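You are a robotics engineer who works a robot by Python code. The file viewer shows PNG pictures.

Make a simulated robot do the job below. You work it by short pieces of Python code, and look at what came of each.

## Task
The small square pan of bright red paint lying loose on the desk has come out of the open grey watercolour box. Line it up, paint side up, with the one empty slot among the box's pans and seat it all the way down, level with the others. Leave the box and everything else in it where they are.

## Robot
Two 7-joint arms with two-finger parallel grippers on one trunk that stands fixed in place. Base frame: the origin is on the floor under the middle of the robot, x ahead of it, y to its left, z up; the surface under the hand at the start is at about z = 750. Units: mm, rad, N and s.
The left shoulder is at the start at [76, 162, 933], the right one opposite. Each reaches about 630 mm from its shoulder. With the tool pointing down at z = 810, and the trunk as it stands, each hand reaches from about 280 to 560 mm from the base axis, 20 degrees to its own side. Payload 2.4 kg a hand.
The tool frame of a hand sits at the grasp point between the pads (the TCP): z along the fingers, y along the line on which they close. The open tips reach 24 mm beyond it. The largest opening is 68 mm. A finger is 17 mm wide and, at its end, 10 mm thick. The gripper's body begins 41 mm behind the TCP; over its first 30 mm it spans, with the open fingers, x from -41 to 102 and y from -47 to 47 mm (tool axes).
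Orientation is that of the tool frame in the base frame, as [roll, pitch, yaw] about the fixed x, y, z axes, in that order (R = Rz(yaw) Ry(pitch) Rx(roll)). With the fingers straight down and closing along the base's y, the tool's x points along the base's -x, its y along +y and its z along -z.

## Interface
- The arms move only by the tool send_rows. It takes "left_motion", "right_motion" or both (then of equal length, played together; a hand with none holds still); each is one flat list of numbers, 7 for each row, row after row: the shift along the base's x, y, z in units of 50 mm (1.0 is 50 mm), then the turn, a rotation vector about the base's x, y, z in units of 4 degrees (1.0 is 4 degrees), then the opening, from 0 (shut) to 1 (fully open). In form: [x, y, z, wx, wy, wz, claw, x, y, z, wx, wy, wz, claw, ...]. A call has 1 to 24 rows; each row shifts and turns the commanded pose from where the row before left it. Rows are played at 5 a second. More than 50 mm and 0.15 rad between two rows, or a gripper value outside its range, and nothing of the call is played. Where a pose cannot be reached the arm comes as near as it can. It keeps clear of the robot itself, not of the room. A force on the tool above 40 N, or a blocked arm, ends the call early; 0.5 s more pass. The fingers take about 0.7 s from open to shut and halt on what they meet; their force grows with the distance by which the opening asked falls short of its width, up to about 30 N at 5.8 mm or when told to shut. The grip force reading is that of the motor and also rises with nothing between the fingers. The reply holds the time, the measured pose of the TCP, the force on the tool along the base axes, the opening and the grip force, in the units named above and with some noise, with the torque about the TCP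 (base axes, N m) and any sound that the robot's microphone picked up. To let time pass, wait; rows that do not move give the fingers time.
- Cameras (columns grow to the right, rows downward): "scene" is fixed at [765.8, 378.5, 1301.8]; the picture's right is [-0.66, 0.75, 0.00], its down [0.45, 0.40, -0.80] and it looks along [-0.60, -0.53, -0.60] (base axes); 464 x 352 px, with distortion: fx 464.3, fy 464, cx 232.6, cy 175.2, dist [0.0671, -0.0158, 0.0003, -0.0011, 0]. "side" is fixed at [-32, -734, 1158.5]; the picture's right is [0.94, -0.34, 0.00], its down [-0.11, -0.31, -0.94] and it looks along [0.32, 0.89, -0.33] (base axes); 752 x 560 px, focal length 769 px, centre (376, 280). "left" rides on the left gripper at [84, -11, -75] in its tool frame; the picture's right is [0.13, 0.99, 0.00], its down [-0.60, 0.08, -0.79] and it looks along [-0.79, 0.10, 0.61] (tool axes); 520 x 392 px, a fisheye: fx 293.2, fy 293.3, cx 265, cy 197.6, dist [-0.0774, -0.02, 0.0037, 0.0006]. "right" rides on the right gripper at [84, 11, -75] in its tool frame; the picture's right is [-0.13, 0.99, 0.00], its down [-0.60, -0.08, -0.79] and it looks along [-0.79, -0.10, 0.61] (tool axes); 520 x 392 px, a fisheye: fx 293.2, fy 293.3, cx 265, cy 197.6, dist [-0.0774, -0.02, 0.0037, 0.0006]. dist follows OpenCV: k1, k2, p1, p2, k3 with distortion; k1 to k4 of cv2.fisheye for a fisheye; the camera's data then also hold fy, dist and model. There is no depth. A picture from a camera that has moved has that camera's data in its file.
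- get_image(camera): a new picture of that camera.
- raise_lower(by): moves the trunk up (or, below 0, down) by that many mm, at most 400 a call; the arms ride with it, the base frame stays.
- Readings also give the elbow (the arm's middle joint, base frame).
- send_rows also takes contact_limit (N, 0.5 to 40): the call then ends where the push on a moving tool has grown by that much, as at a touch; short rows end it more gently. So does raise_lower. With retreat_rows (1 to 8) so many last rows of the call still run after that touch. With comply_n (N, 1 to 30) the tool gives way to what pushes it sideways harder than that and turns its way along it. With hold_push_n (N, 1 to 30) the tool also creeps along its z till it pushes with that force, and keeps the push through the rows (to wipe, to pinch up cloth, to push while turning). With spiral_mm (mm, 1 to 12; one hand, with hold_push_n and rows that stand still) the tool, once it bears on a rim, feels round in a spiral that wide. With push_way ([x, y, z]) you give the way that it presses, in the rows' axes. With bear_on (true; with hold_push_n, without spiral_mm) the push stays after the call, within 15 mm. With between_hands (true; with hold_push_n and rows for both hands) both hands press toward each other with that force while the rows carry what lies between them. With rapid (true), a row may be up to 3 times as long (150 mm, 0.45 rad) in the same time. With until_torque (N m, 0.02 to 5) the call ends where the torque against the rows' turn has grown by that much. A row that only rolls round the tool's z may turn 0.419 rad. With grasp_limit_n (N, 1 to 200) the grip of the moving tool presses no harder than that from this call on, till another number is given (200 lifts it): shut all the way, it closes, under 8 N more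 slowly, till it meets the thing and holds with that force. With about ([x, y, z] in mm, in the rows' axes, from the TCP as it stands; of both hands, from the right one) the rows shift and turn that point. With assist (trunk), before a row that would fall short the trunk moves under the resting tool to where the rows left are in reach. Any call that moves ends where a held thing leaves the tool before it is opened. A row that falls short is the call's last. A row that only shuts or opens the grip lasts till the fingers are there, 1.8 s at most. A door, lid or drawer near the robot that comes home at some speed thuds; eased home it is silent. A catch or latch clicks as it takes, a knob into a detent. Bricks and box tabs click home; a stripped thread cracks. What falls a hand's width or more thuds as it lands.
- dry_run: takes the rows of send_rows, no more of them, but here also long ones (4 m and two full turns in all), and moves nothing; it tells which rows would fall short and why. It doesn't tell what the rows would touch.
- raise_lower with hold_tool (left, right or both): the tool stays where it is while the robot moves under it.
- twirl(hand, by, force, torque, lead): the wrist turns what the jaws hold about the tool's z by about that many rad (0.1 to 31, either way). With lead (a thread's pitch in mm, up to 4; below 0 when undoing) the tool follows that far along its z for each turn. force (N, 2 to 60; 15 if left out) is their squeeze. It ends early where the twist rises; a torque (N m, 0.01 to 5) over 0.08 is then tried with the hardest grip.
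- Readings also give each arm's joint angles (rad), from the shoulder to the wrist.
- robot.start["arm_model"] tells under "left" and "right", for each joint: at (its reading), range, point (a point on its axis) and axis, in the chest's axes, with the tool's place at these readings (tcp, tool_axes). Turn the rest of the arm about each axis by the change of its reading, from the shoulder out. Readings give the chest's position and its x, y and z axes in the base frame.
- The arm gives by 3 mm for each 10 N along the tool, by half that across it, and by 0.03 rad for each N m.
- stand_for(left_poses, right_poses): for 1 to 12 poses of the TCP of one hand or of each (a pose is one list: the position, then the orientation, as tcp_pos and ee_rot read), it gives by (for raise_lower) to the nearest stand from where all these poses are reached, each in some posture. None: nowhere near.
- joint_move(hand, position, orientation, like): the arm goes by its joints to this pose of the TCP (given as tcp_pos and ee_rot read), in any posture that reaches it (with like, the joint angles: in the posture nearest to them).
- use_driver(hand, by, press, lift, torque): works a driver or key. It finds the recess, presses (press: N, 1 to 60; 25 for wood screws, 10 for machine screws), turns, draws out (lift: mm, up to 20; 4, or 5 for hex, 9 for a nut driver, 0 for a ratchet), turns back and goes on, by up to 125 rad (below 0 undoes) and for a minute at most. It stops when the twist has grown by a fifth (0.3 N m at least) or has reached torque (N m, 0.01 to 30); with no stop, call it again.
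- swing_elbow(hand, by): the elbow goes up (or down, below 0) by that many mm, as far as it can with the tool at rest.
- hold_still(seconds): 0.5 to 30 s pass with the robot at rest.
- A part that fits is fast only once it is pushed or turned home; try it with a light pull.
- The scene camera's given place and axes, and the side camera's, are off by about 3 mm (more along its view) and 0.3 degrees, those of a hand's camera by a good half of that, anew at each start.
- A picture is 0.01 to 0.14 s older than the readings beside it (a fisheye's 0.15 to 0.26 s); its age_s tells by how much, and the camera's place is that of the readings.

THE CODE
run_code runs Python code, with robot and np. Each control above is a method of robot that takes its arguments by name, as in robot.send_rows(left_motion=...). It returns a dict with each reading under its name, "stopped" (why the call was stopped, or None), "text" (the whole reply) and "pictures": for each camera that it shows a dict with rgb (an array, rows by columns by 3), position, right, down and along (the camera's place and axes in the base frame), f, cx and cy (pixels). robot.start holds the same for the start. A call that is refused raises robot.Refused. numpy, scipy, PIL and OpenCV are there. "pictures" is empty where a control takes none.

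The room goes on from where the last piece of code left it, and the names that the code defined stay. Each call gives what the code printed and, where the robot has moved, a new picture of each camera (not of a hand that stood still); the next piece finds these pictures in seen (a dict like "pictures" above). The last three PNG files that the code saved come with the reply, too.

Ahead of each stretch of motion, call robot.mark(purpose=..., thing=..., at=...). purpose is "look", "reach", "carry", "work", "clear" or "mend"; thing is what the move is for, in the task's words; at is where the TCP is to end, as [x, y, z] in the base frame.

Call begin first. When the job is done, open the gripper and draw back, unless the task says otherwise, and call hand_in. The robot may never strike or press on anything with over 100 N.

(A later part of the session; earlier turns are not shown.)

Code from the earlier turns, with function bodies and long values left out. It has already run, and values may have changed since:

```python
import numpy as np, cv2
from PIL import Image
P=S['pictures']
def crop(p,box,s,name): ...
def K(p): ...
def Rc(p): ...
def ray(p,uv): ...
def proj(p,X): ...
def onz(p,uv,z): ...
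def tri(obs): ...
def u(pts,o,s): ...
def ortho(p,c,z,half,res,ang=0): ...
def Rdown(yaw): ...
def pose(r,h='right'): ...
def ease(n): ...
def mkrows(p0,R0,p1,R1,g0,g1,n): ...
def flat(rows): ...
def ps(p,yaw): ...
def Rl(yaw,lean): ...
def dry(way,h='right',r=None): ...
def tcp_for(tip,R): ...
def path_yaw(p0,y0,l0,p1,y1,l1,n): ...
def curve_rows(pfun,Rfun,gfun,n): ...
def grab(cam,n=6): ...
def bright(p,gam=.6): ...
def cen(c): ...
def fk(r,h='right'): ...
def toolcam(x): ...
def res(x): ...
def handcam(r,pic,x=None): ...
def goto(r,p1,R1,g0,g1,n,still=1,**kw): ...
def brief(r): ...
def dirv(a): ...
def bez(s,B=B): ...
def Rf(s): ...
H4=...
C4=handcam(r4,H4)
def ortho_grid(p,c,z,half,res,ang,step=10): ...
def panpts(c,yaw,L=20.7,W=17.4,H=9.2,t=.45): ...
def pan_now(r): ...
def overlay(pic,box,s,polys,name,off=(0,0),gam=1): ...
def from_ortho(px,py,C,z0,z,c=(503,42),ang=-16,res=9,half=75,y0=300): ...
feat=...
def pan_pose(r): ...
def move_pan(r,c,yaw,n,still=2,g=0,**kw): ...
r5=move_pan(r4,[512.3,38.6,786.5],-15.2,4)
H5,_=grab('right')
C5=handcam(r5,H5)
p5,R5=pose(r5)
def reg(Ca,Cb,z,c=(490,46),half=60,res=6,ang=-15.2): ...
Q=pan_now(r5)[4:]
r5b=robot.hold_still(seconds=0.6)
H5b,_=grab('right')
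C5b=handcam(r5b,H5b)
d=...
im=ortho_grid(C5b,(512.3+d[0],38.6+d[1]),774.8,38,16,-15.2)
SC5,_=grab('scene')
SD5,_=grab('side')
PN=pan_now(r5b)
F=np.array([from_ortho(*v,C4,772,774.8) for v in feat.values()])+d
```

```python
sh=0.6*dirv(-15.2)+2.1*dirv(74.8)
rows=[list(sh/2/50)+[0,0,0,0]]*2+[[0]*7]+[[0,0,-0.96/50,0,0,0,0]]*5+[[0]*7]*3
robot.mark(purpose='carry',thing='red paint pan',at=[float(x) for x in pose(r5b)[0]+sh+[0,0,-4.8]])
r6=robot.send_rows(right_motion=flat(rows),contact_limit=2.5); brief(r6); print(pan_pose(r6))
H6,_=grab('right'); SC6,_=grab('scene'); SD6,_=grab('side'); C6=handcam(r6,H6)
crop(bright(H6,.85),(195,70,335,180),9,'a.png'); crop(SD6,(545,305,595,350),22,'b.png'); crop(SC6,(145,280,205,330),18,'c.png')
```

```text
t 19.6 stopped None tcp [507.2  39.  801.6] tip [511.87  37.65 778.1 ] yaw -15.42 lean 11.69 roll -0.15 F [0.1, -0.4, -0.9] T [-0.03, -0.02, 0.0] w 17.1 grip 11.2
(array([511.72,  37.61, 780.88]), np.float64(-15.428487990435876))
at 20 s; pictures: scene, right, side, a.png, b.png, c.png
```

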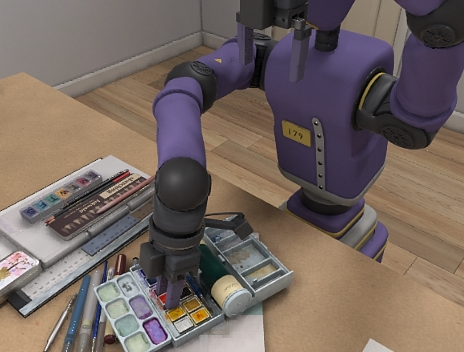

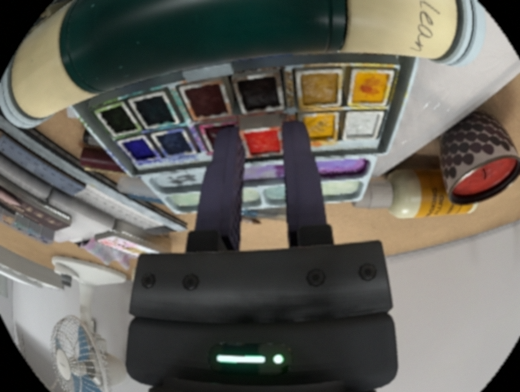

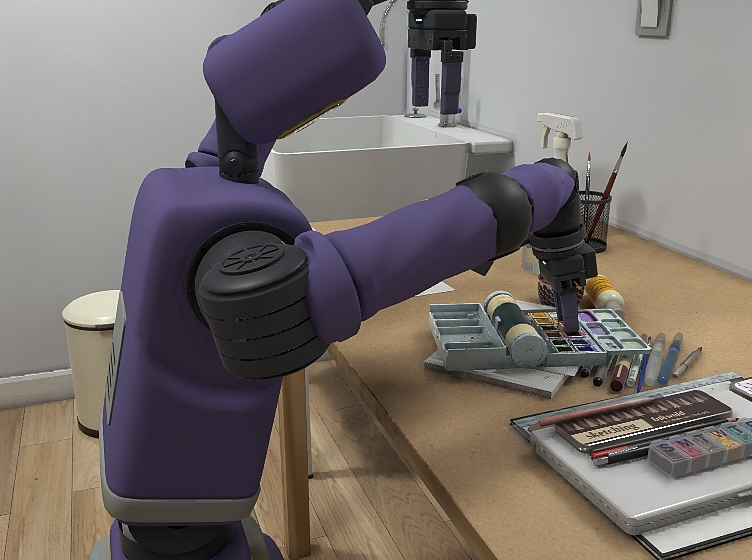

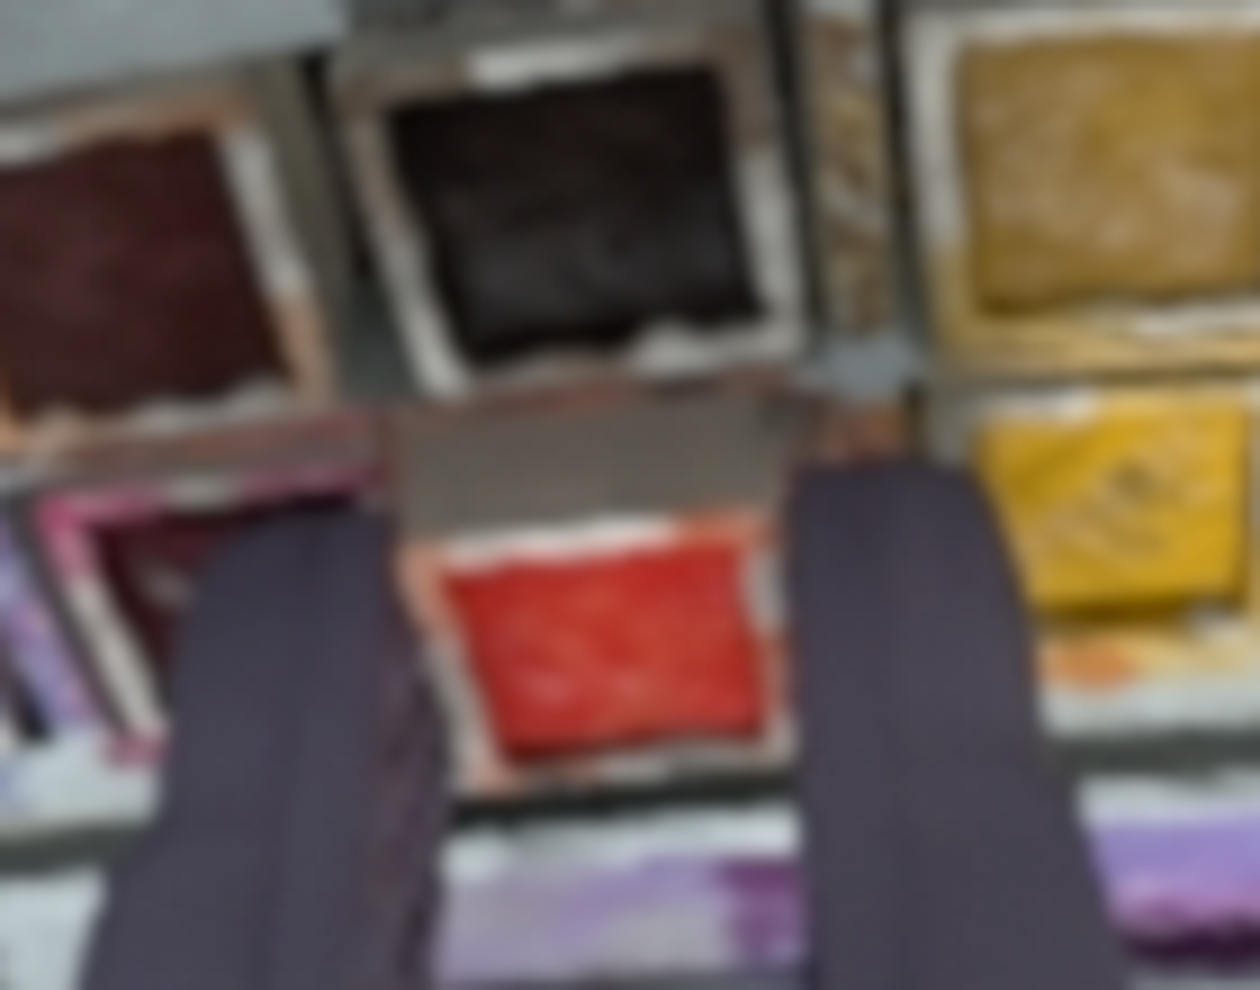

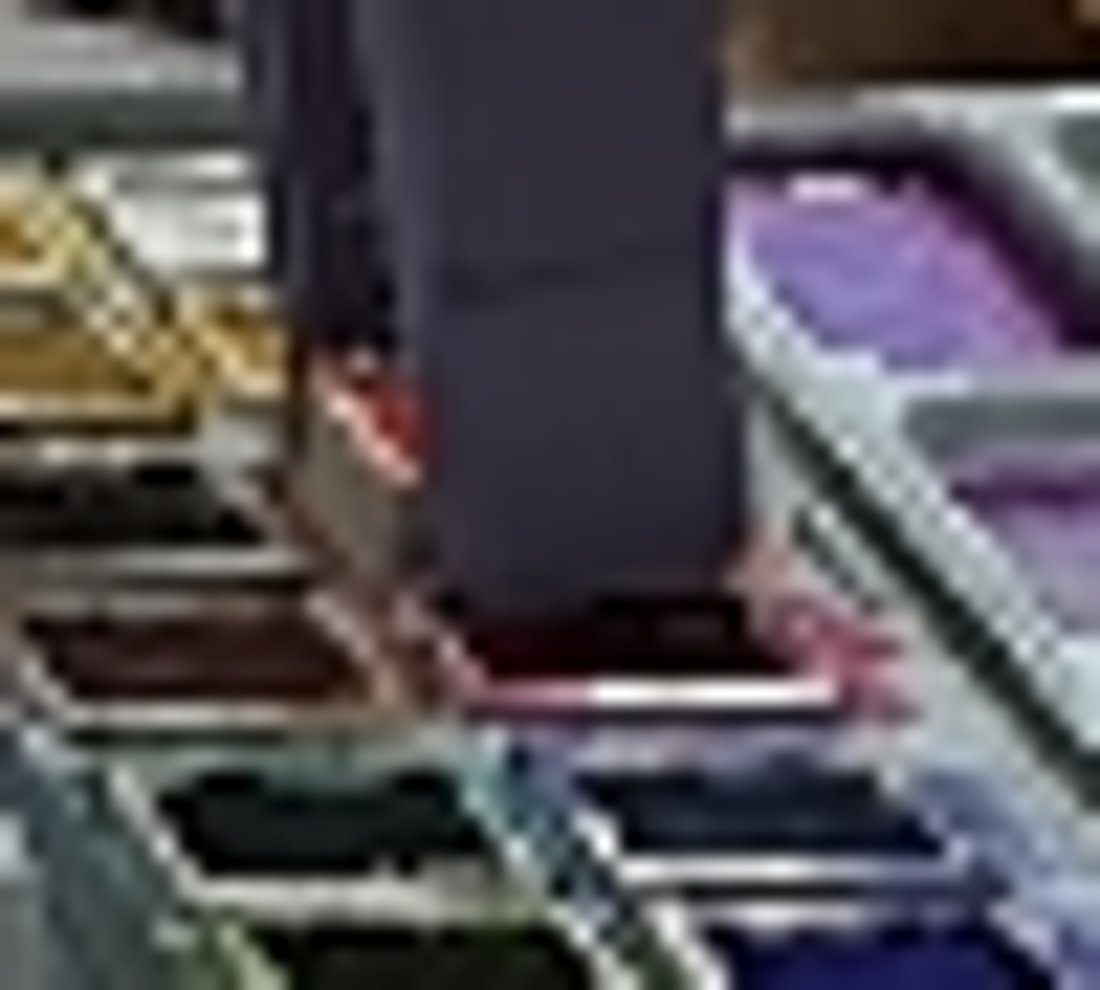

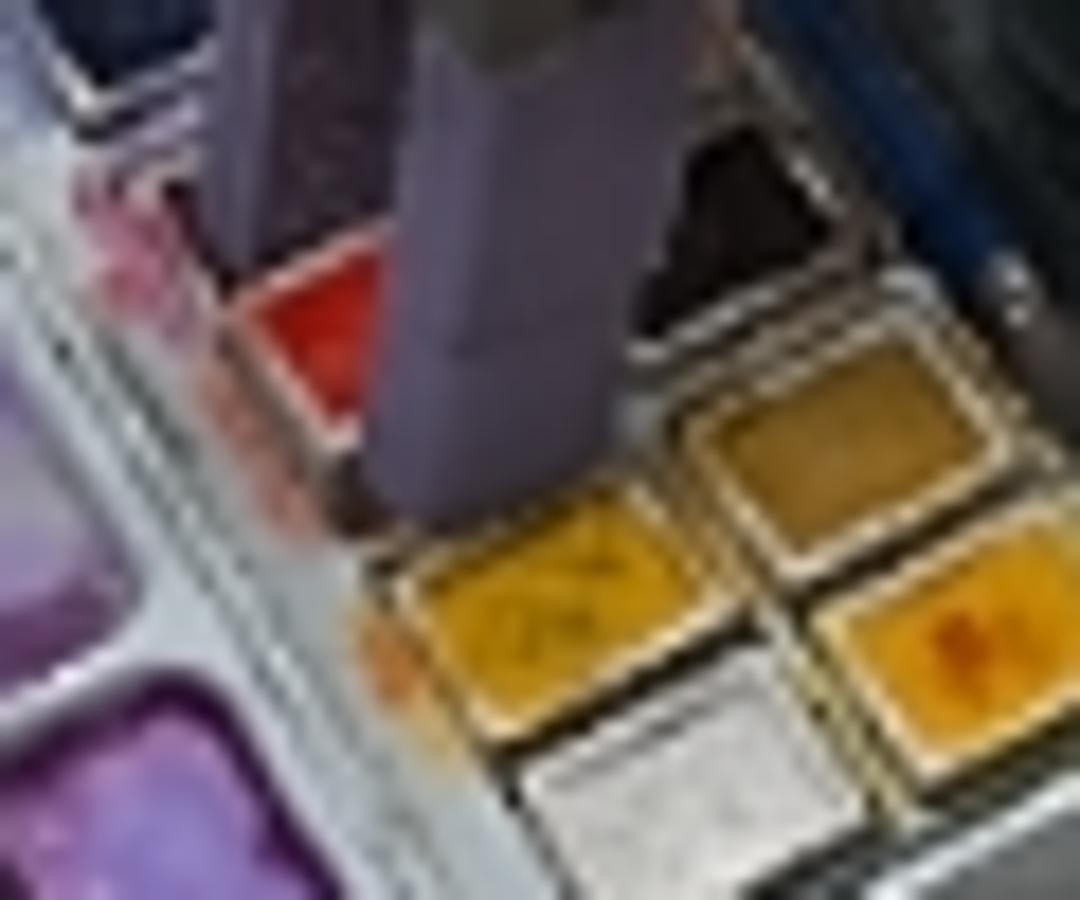

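```python
def shift(a,b,box):
    A=cv2.cvtColor(a['rgb'],cv2.COLOR_RGB2GRAY).astype(np.float32);B_=cv2.cvtColor(b['rgb'],cv2.COLOR_RGB2GRAY).astype(np.float32)
    A=A[box[1]:box[3],box[0]:box[2]];B_=B_[box[1]:box[3],box[0]:box[2]]
    W=np.eye(2,3,dtype=np.float32); cc,W=cv2.findTransformECC(A,B_,W,cv2.MOTION_TRANSLATION,(3,200,1e-6),None,3); return round(cc,3),W[:,2]
for nm,bx in (('palette',(590,315,640,352)),('lid',(440,310,490,360)),('pad',(560,400,700,470))): print('side',nm,shift(SD5,SD6,bx))
for nm,bx in (('palette',(105,290,150,340)),('lid',(240,245,280,290)),('pad',(30,180,120,240))): print('scene',nm,shift(SC5,SC6,bx))
cc,W,d6=reg(C5b,C6,775); print(cc,W,d6)
im=ortho_grid(C6,(513.5+d6[0],38.07+d6[1]),774.8,38,16,-15.2)
for q in pan_now(r6)[:4]:
    e=q-[513.5+d6[0],38.07+d6[1],0]; cv2.circle(im,(int(608-16*e@dirv(74.8)),int(608-16*e@dirv(-15.2))),4,(0,255,0),-1)
Image.fromarray(im[300:1100]).save('a.png')
```

```text
side palette (0.971, array([-0.41,  0.01], dtype=float32))
side lid (0.96, array([-0.39,  0.05], dtype=float32))
side pad (1.0, array([0., 0.], dtype=float32))
scene palette (0.966, array([ 0.35, -0.14], dtype=float32))
scene lid (0.975, array([ 0.26, -0.17], dtype=float32))
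scene pad (1.0, array([-0.,  0.], dtype=float32))
0.9916544149183011 [[ 0.99  0.   -1.17]
 [-0.    0.99 12.34]] [-1.48  0.95  0.  ]
at 20 s; pictures: a.png
```

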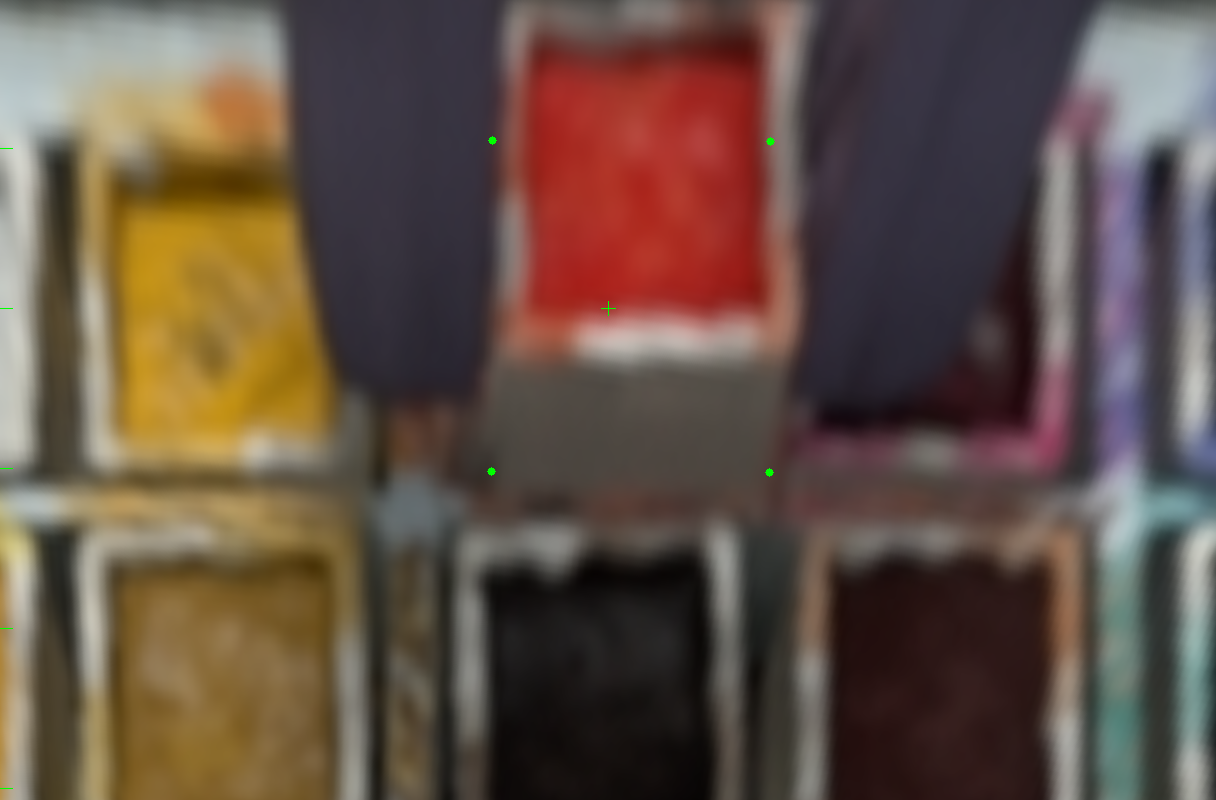

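```python
sh=0.3*dirv(-15.2)+0.5*dirv(74.8)+[0,0,-1.2]
r7=robot.send_rows(right_motion=flat([list(sh/2/50)+[0,0,0,0]]*2+[[0]*7]),contact_limit=2.5); brief(r7); print(pan_pose(r7))
robot.mark(purpose='clear',thing='red paint pan',at=[float(x) for x in pose(r7)[0]])
r8=robot.send_rows(right_motion=flat([[0]*6+[0.36]]*3)); brief(r8)
H8,_=grab('right'); SC8,_=grab('scene'); SD8,_=grab('side'); C8=handcam(r8,H8)
crop(bright(H8,.85),(195,70,335,180),9,'a.png'); crop(SD8,(545,305,595,350),22,'b.png'); crop(SC8,(145,280,205,330),18,'c.png')
```

```text
t 20.4 stopped None tcp [506.7  39.3 801.1] tip [511.37  37.96 777.6 ] yaw -15.30 lean 11.69 roll -0.15 F [0.2, 0.1, 1.1] T [0.02, -0.03, 0.0] w 17.1 grip 11.6
(array([511.23,  37.92, 780.38]), np.float64(-15.313896431409727))
t 21.6 stopped None tcp [505.6  38.8 801.3] tip [510.42  37.62 777.82] yaw -15.27 lean 11.92 roll 0.31 F [-0.1, -0.5, 0.8] T [0.07, 0.0, 0.0] w 24.2 grip 0.4
at 22 s; pictures: scene, right, side, a.png, b.png, c.png
```

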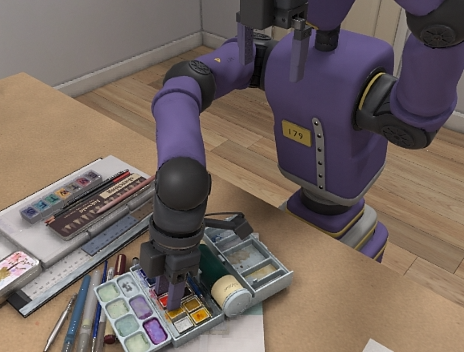

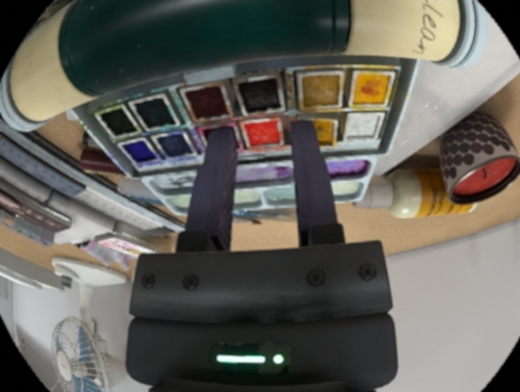

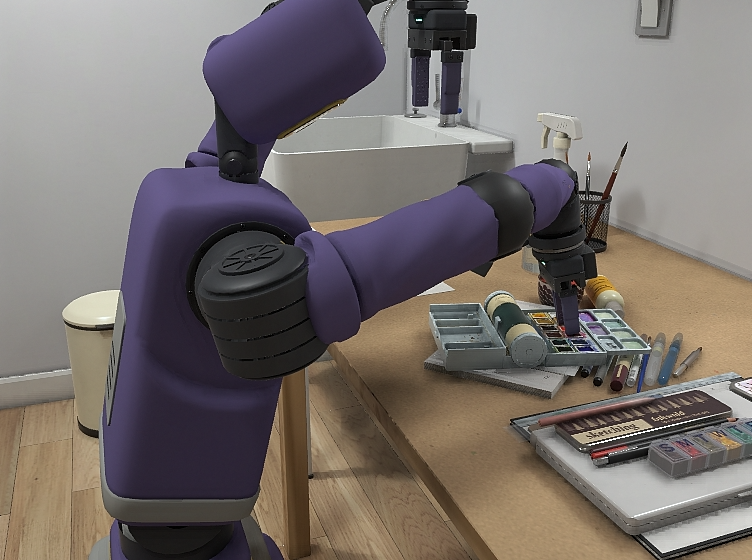

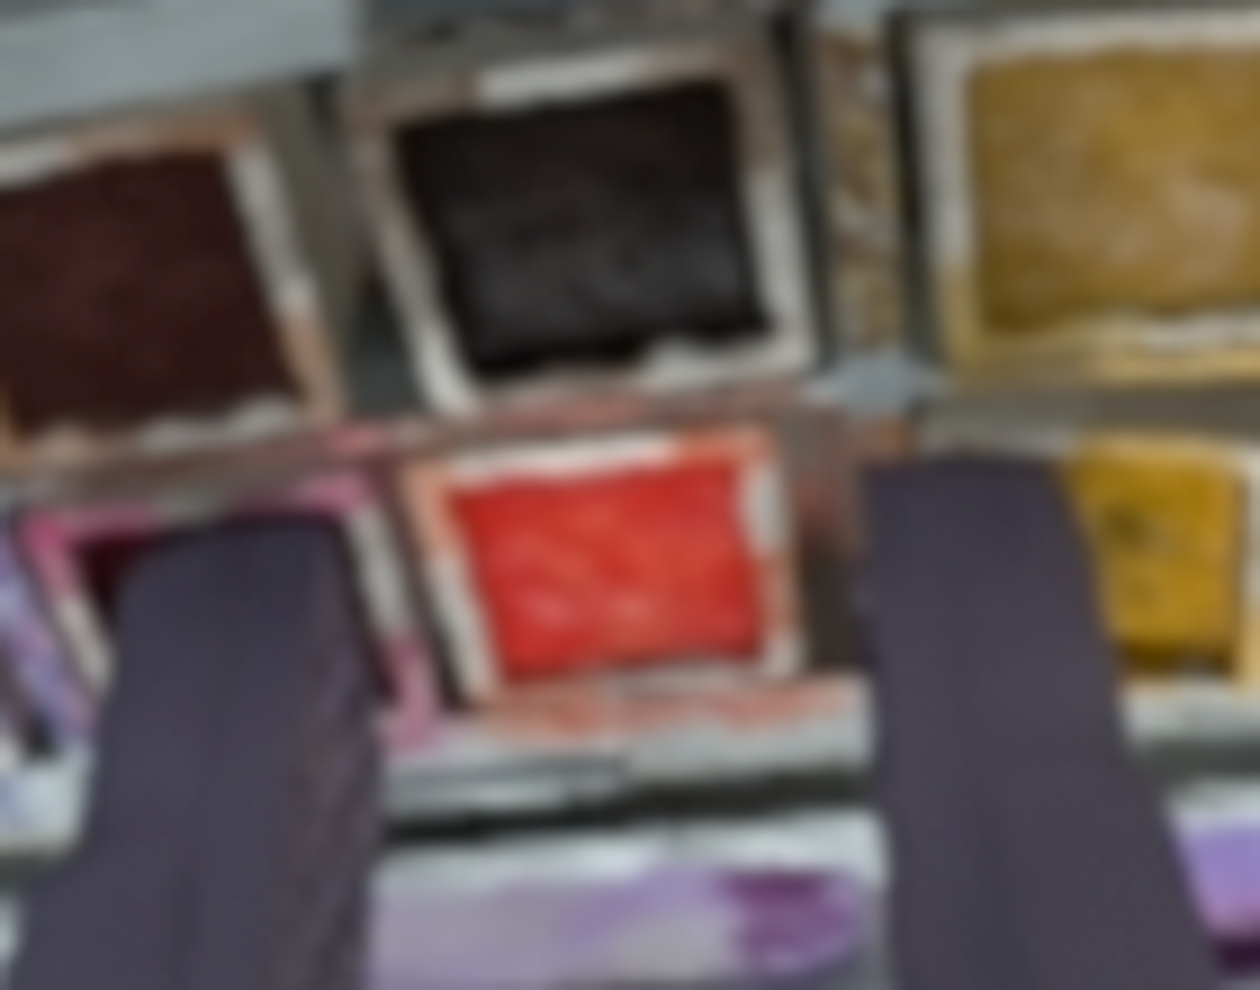

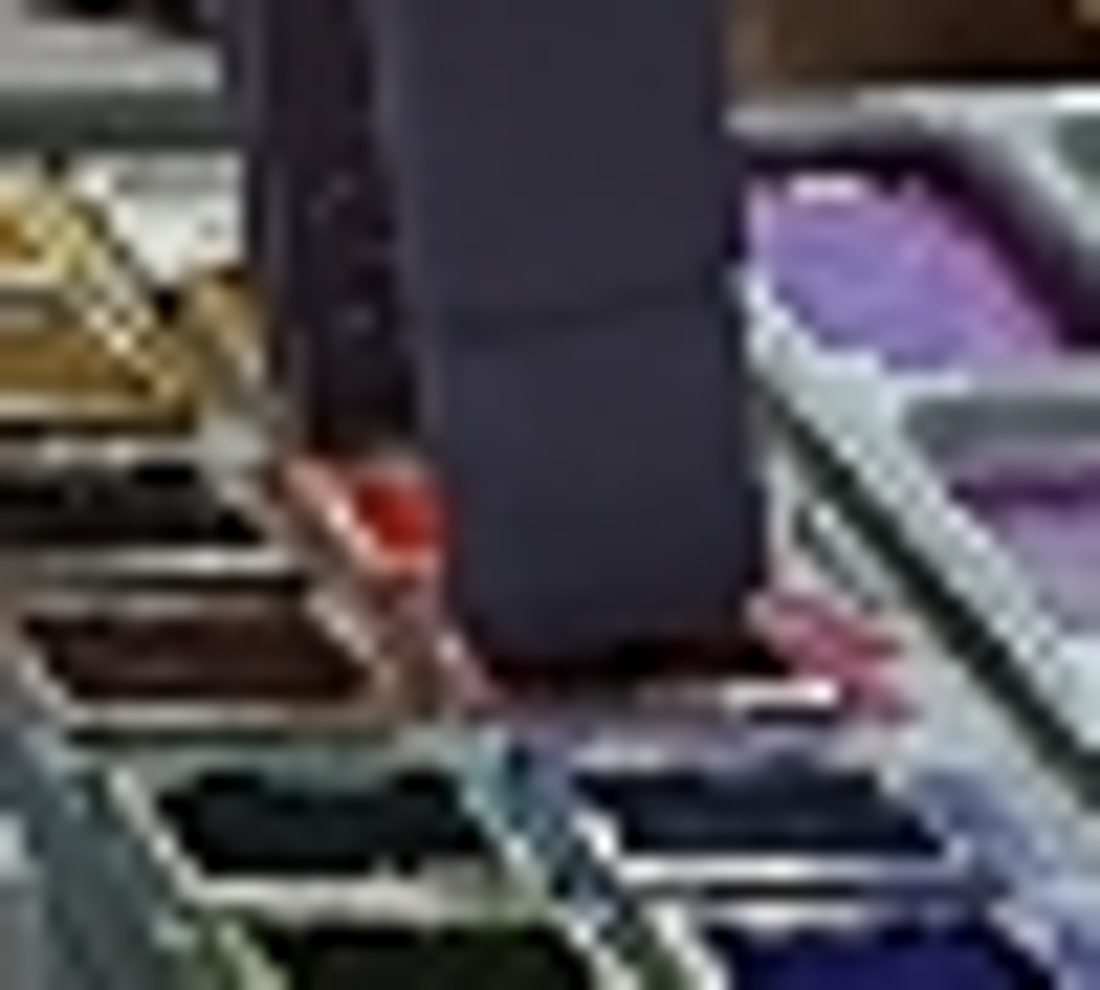

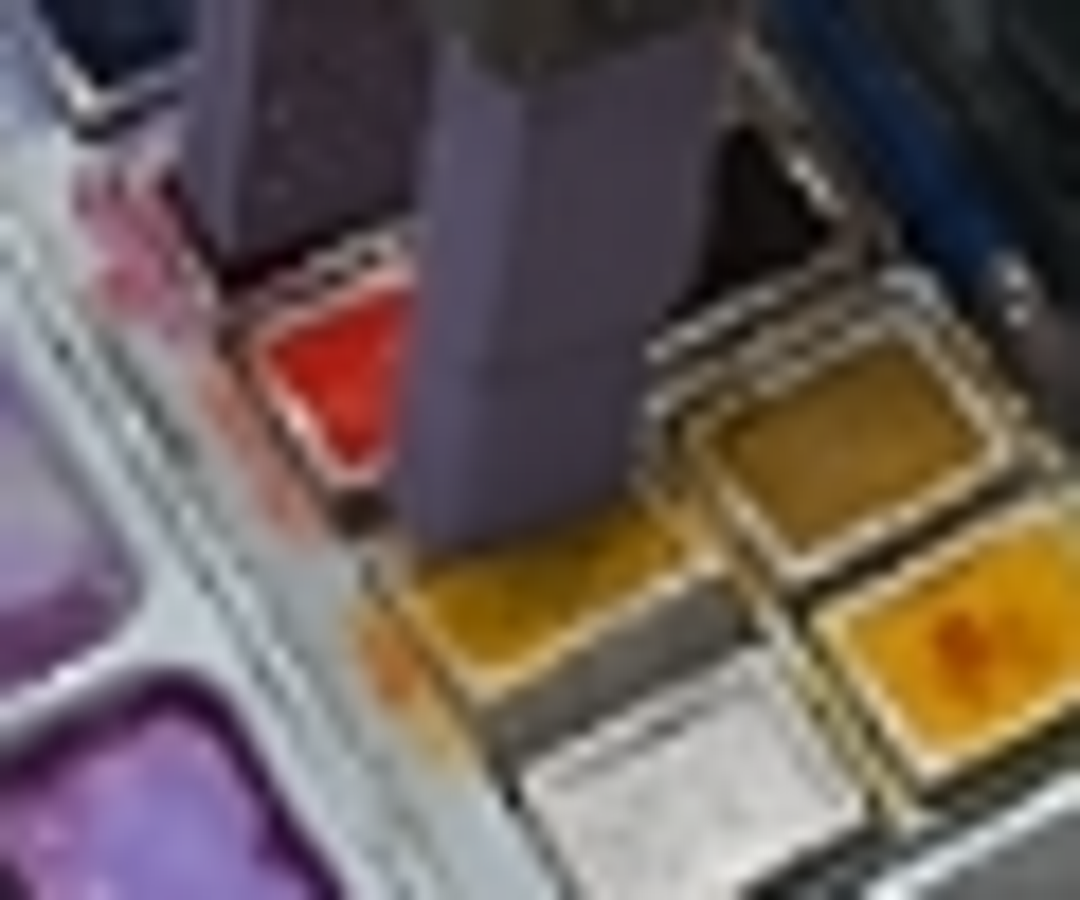

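```python
robot.mark(purpose='clear',thing='red paint pan',at=[float(x) for x in pose(r8)[0]+[0,0,22]])
rows=[[0,0,dz/50,0,0,0,0.36] for dz in (2,3,5,7,5)]+[[0]*6+[0.36]]*3
r9=robot.send_rows(right_motion=flat(rows)); brief(r9)
H9,_=grab('right'); SC9,_=grab('scene'); SD9,_=grab('side'); C9=handcam(r9,H9)
crop(bright(H9,.85),(185,40,375,150),7,'a.png'); crop(SD9,(535,305,600,355),18,'b.png'); crop(SC9,(140,270,215,340),15,'c.png')
```

```text
t 23.3 stopped None tcp [507.   39.5 822.1] tip [511.8   38.27 798.62] yaw -15.29 lean 11.92 roll 0.20 F [0.4, 0.5, 0.3] T [0.02, 0.0, 0.01] w 24.2 grip 0.1
at 23 s; pictures: scene, right, side, a.png, b.png, c.png
```

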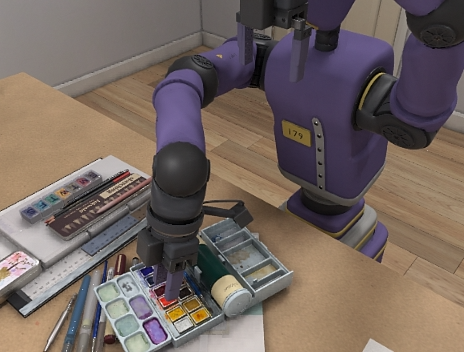

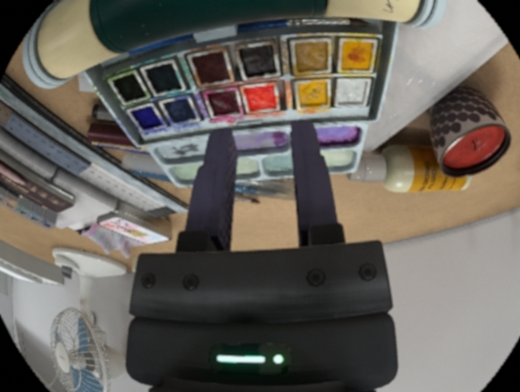

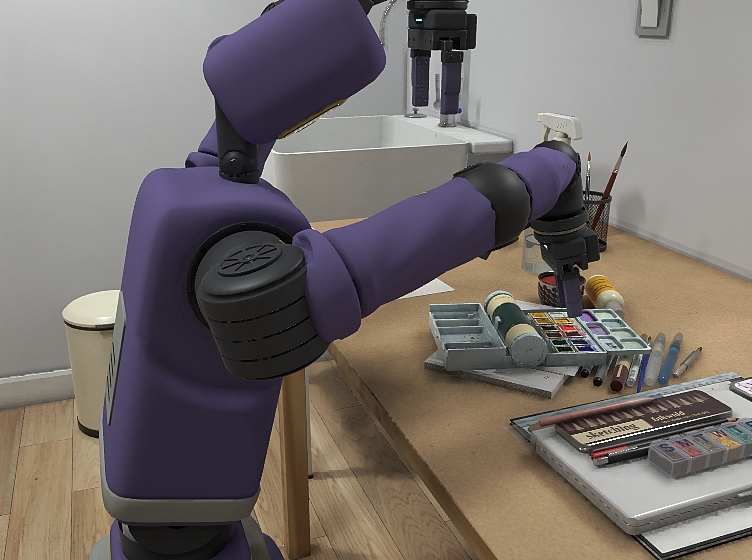

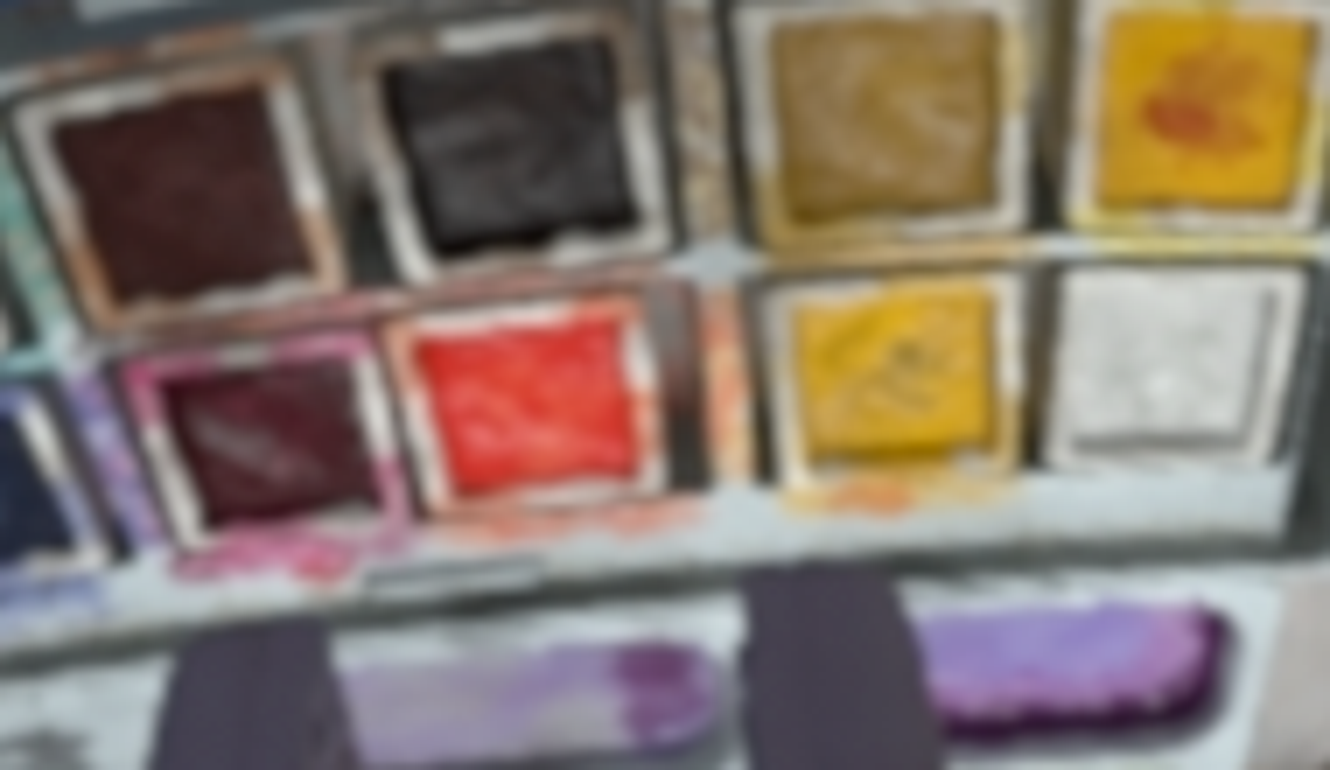

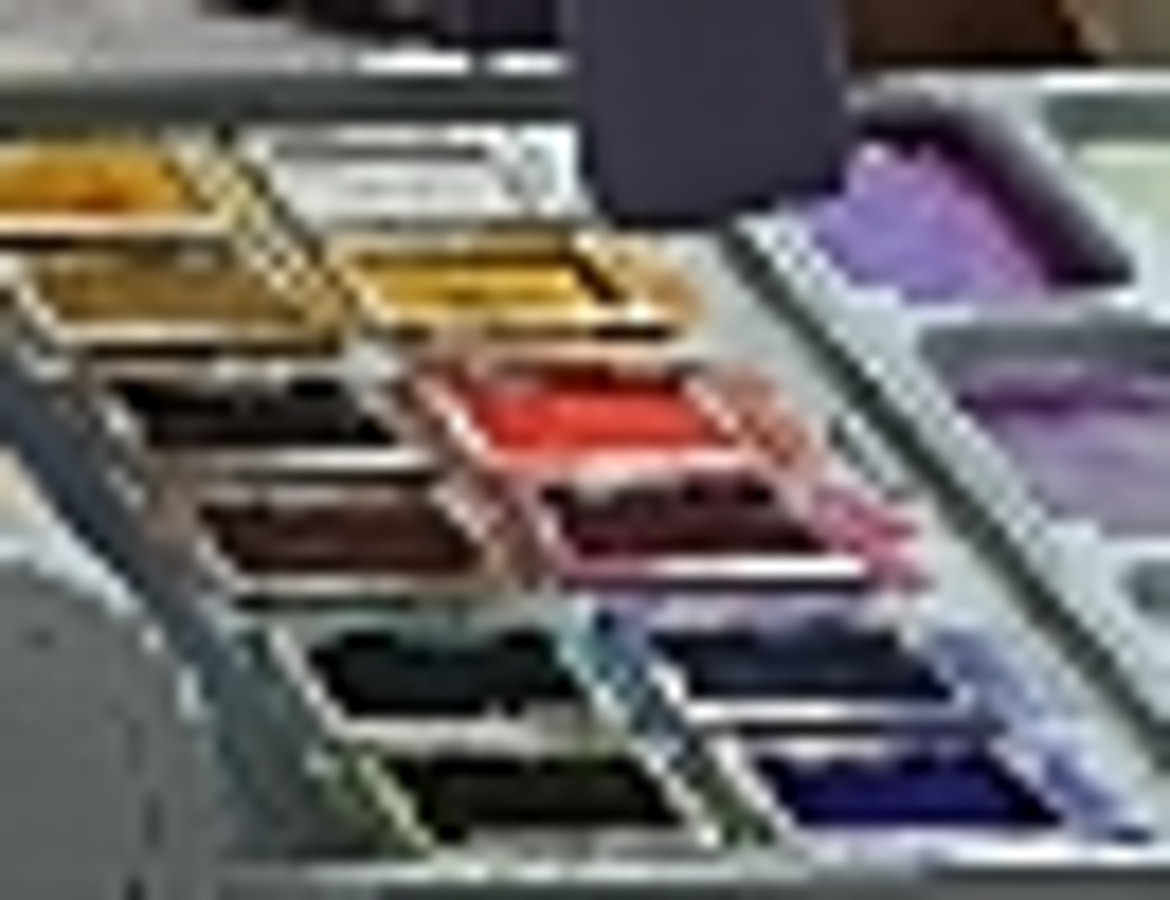

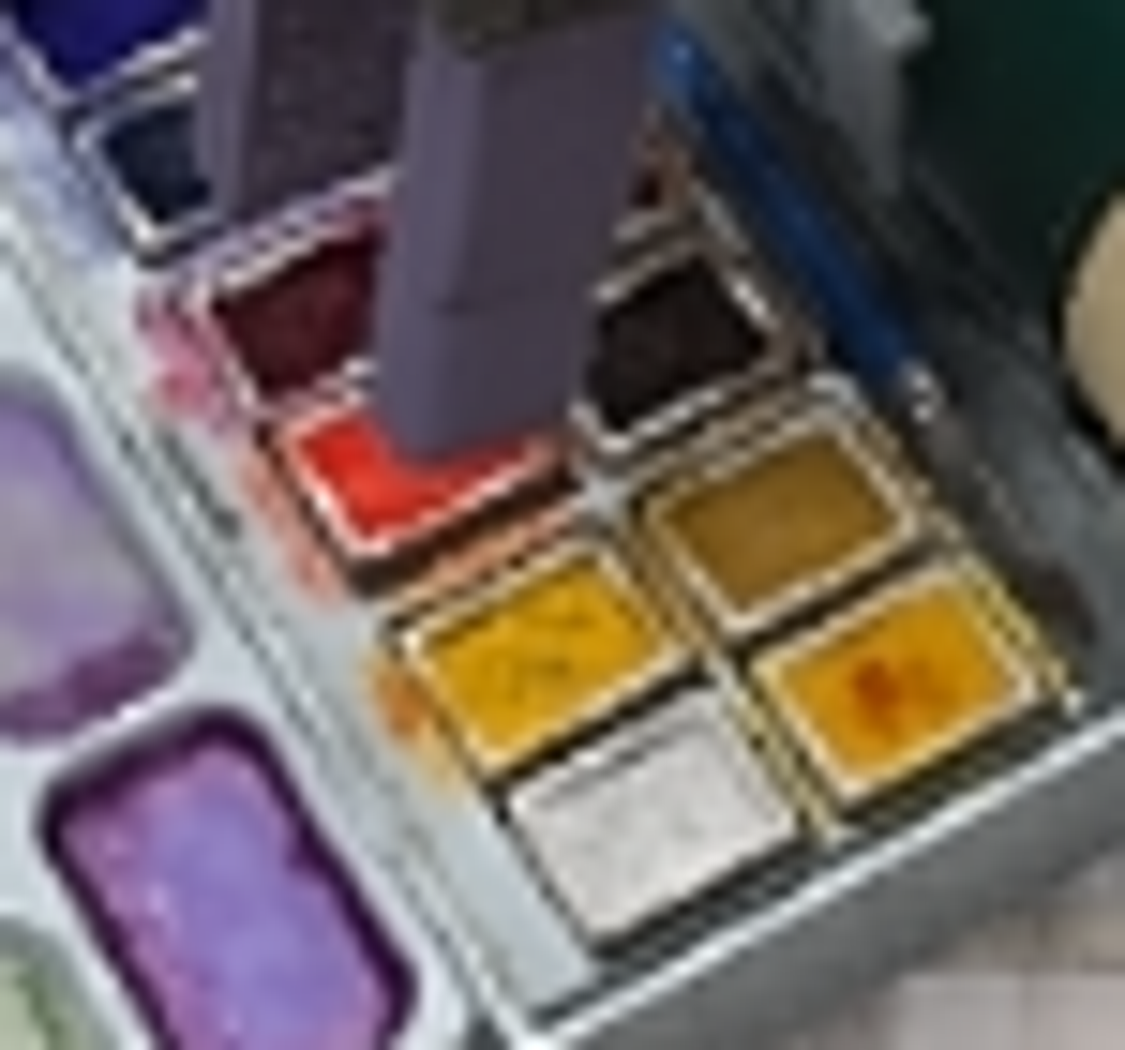

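```python
def shifted(p,off):
    q=dict(p); q['cx']=p['cx']+off[0]; q['cy']=p['cy']+off[1]; return q
c=(511,39)
a=ortho(C9,c,775.3,36,16,-15.2)[290:1150]
b=ortho(shifted(SC9,(-0.8,3.0)),c,775.3,36,16,-15.2)[290:1150]
s=ortho(shifted(SD9,(0,0.7)),c,775.3,36,16,-15.2)[290:1150]
Image.fromarray(a).save('a.png');Image.fromarray(b).save('b.png');Image.fromarray(s).save('c.png')
```

```text
at 23 s; pictures: a.png, b.png, c.png
```

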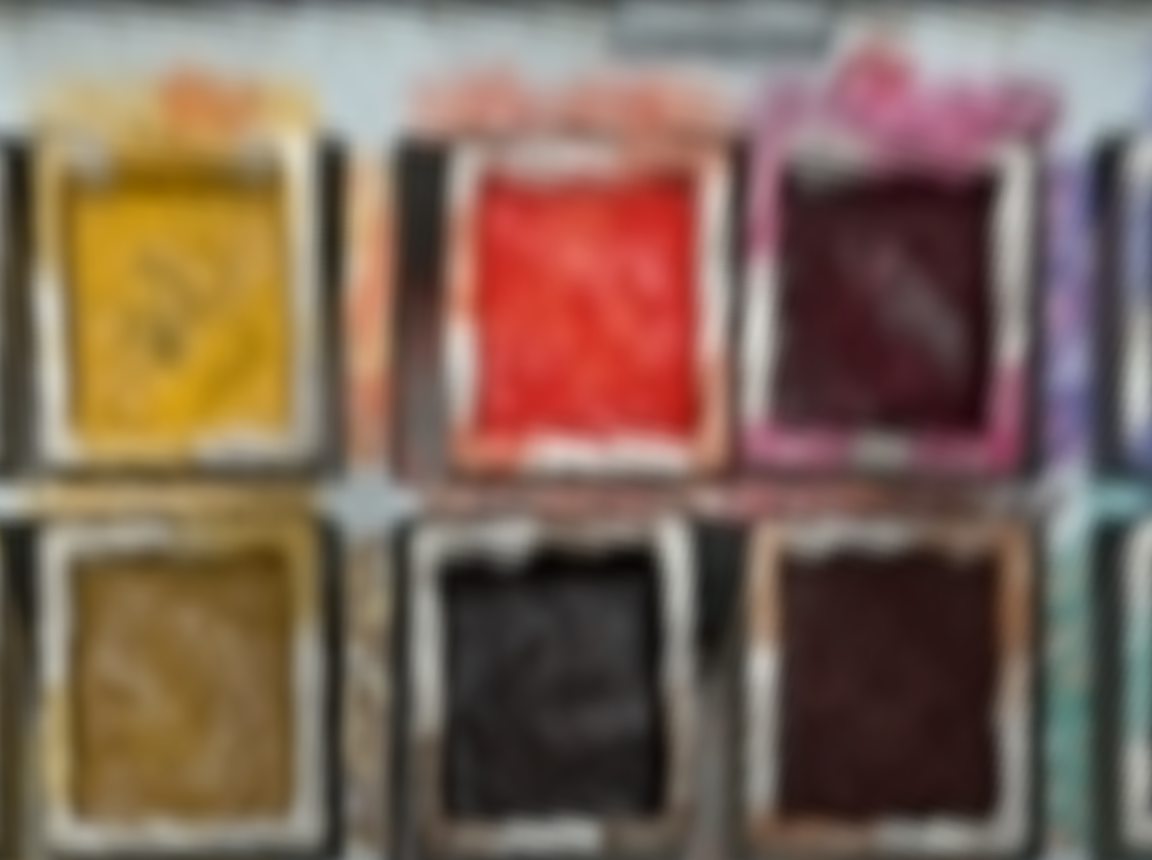

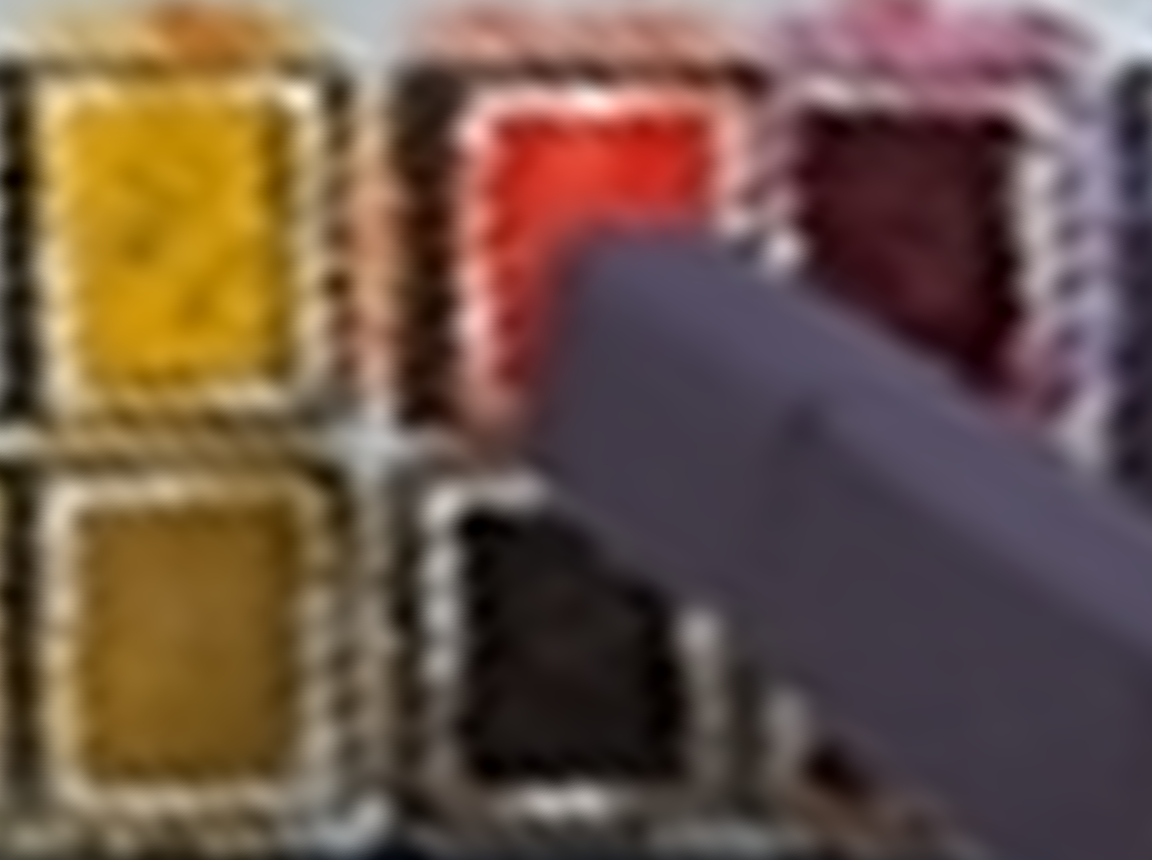

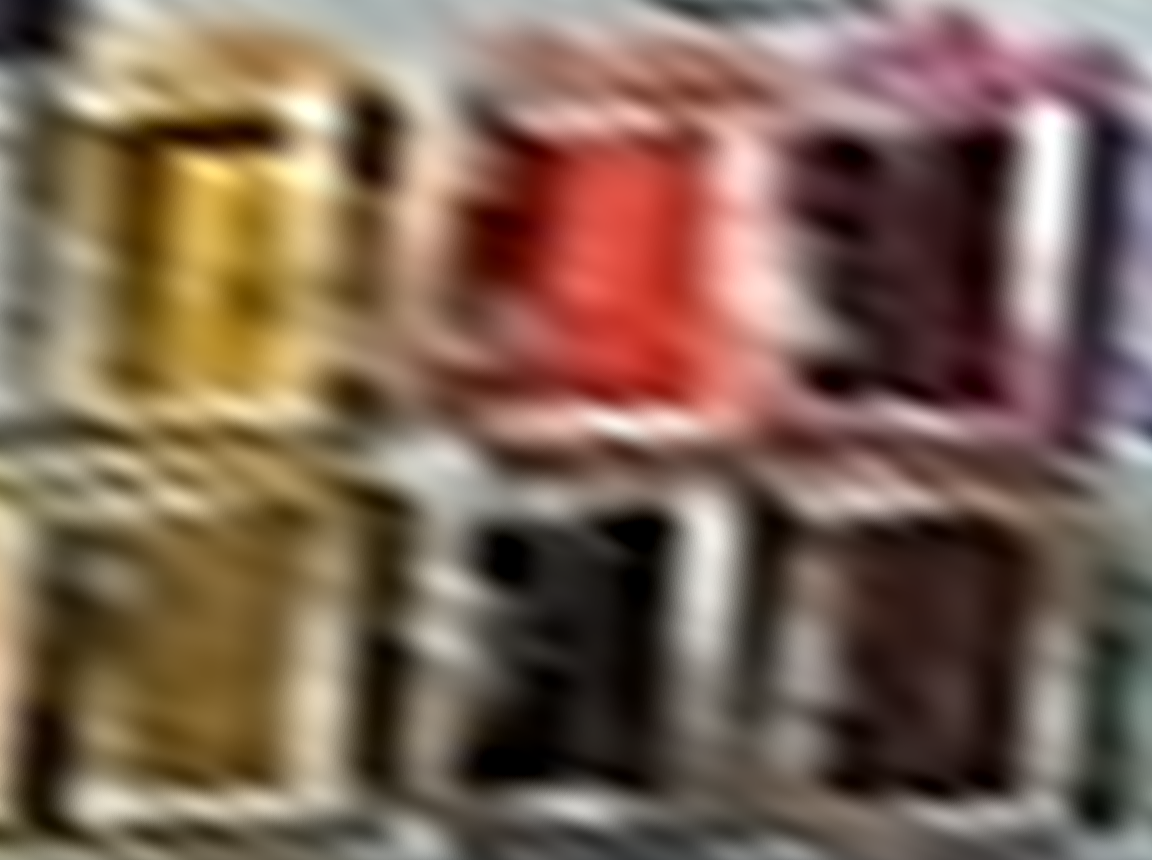

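```python
p9,R9=pose(r9)
B2=np.array([p9,p9+[-5,-3,45],[470,-5,905],[410,-70,915]])
rows=curve_rows(lambda s:bez(s,B2),lambda s:R9,lambda s:0.36+0.64*s,9)+[[0]*6+[1]]
d=robot.dry_run(right_motion=flat(rows));print(d['text'])
if 'every row' in d['text']:
    robot.mark(purpose='clear',thing='red paint pan',at=[410,-70,915])
    r10=robot.send_rows(right_motion=flat(rows)); brief(r10)
    SC10,_=grab('scene'); SD10,_=grab('side')
    def two(a,b,box,s,name):
        ims=[np.array(Image.fromarray(p['rgb']).crop(box).resize(((box[2]-box[0])*s,(box[3]-box[1])*s),Image.BICUBIC)) for p in (a,b)]
        Image.fromarray(np.hstack(ims)).save(name)
    two(P['scene'],SC10,(125,245,225,345),8,'a.png'); two(P['side'],SD10,(525,300,615,365),9,'b.png')
    for nm,bx in (('palette',(590,315,640,352)),('lid',(440,332,490,365)),('pad',(560,400,700,470))): print('side',nm,shift(P['side'],SD10,bx))
```

```text
every row is in reach
t 26.3 stopped None tcp [410.9 -70.2 915.2] tip [415.66 -71.51 891.71] yaw -15.55 lean 11.86 roll 0.03 F [0.0, 0.4, 0.3] T [0.01, -0.01, 0.02] w 68.1 grip 0.1
side palette (0.963, array([-0.4 , -0.01], dtype=float32))
side lid (0.985, array([-0.28,  0.01], dtype=float32))
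side pad (0.977, array([0.01, 0.01], dtype=float32))
at 26 s; pictures: scene, right, side, a.png, b.png
```

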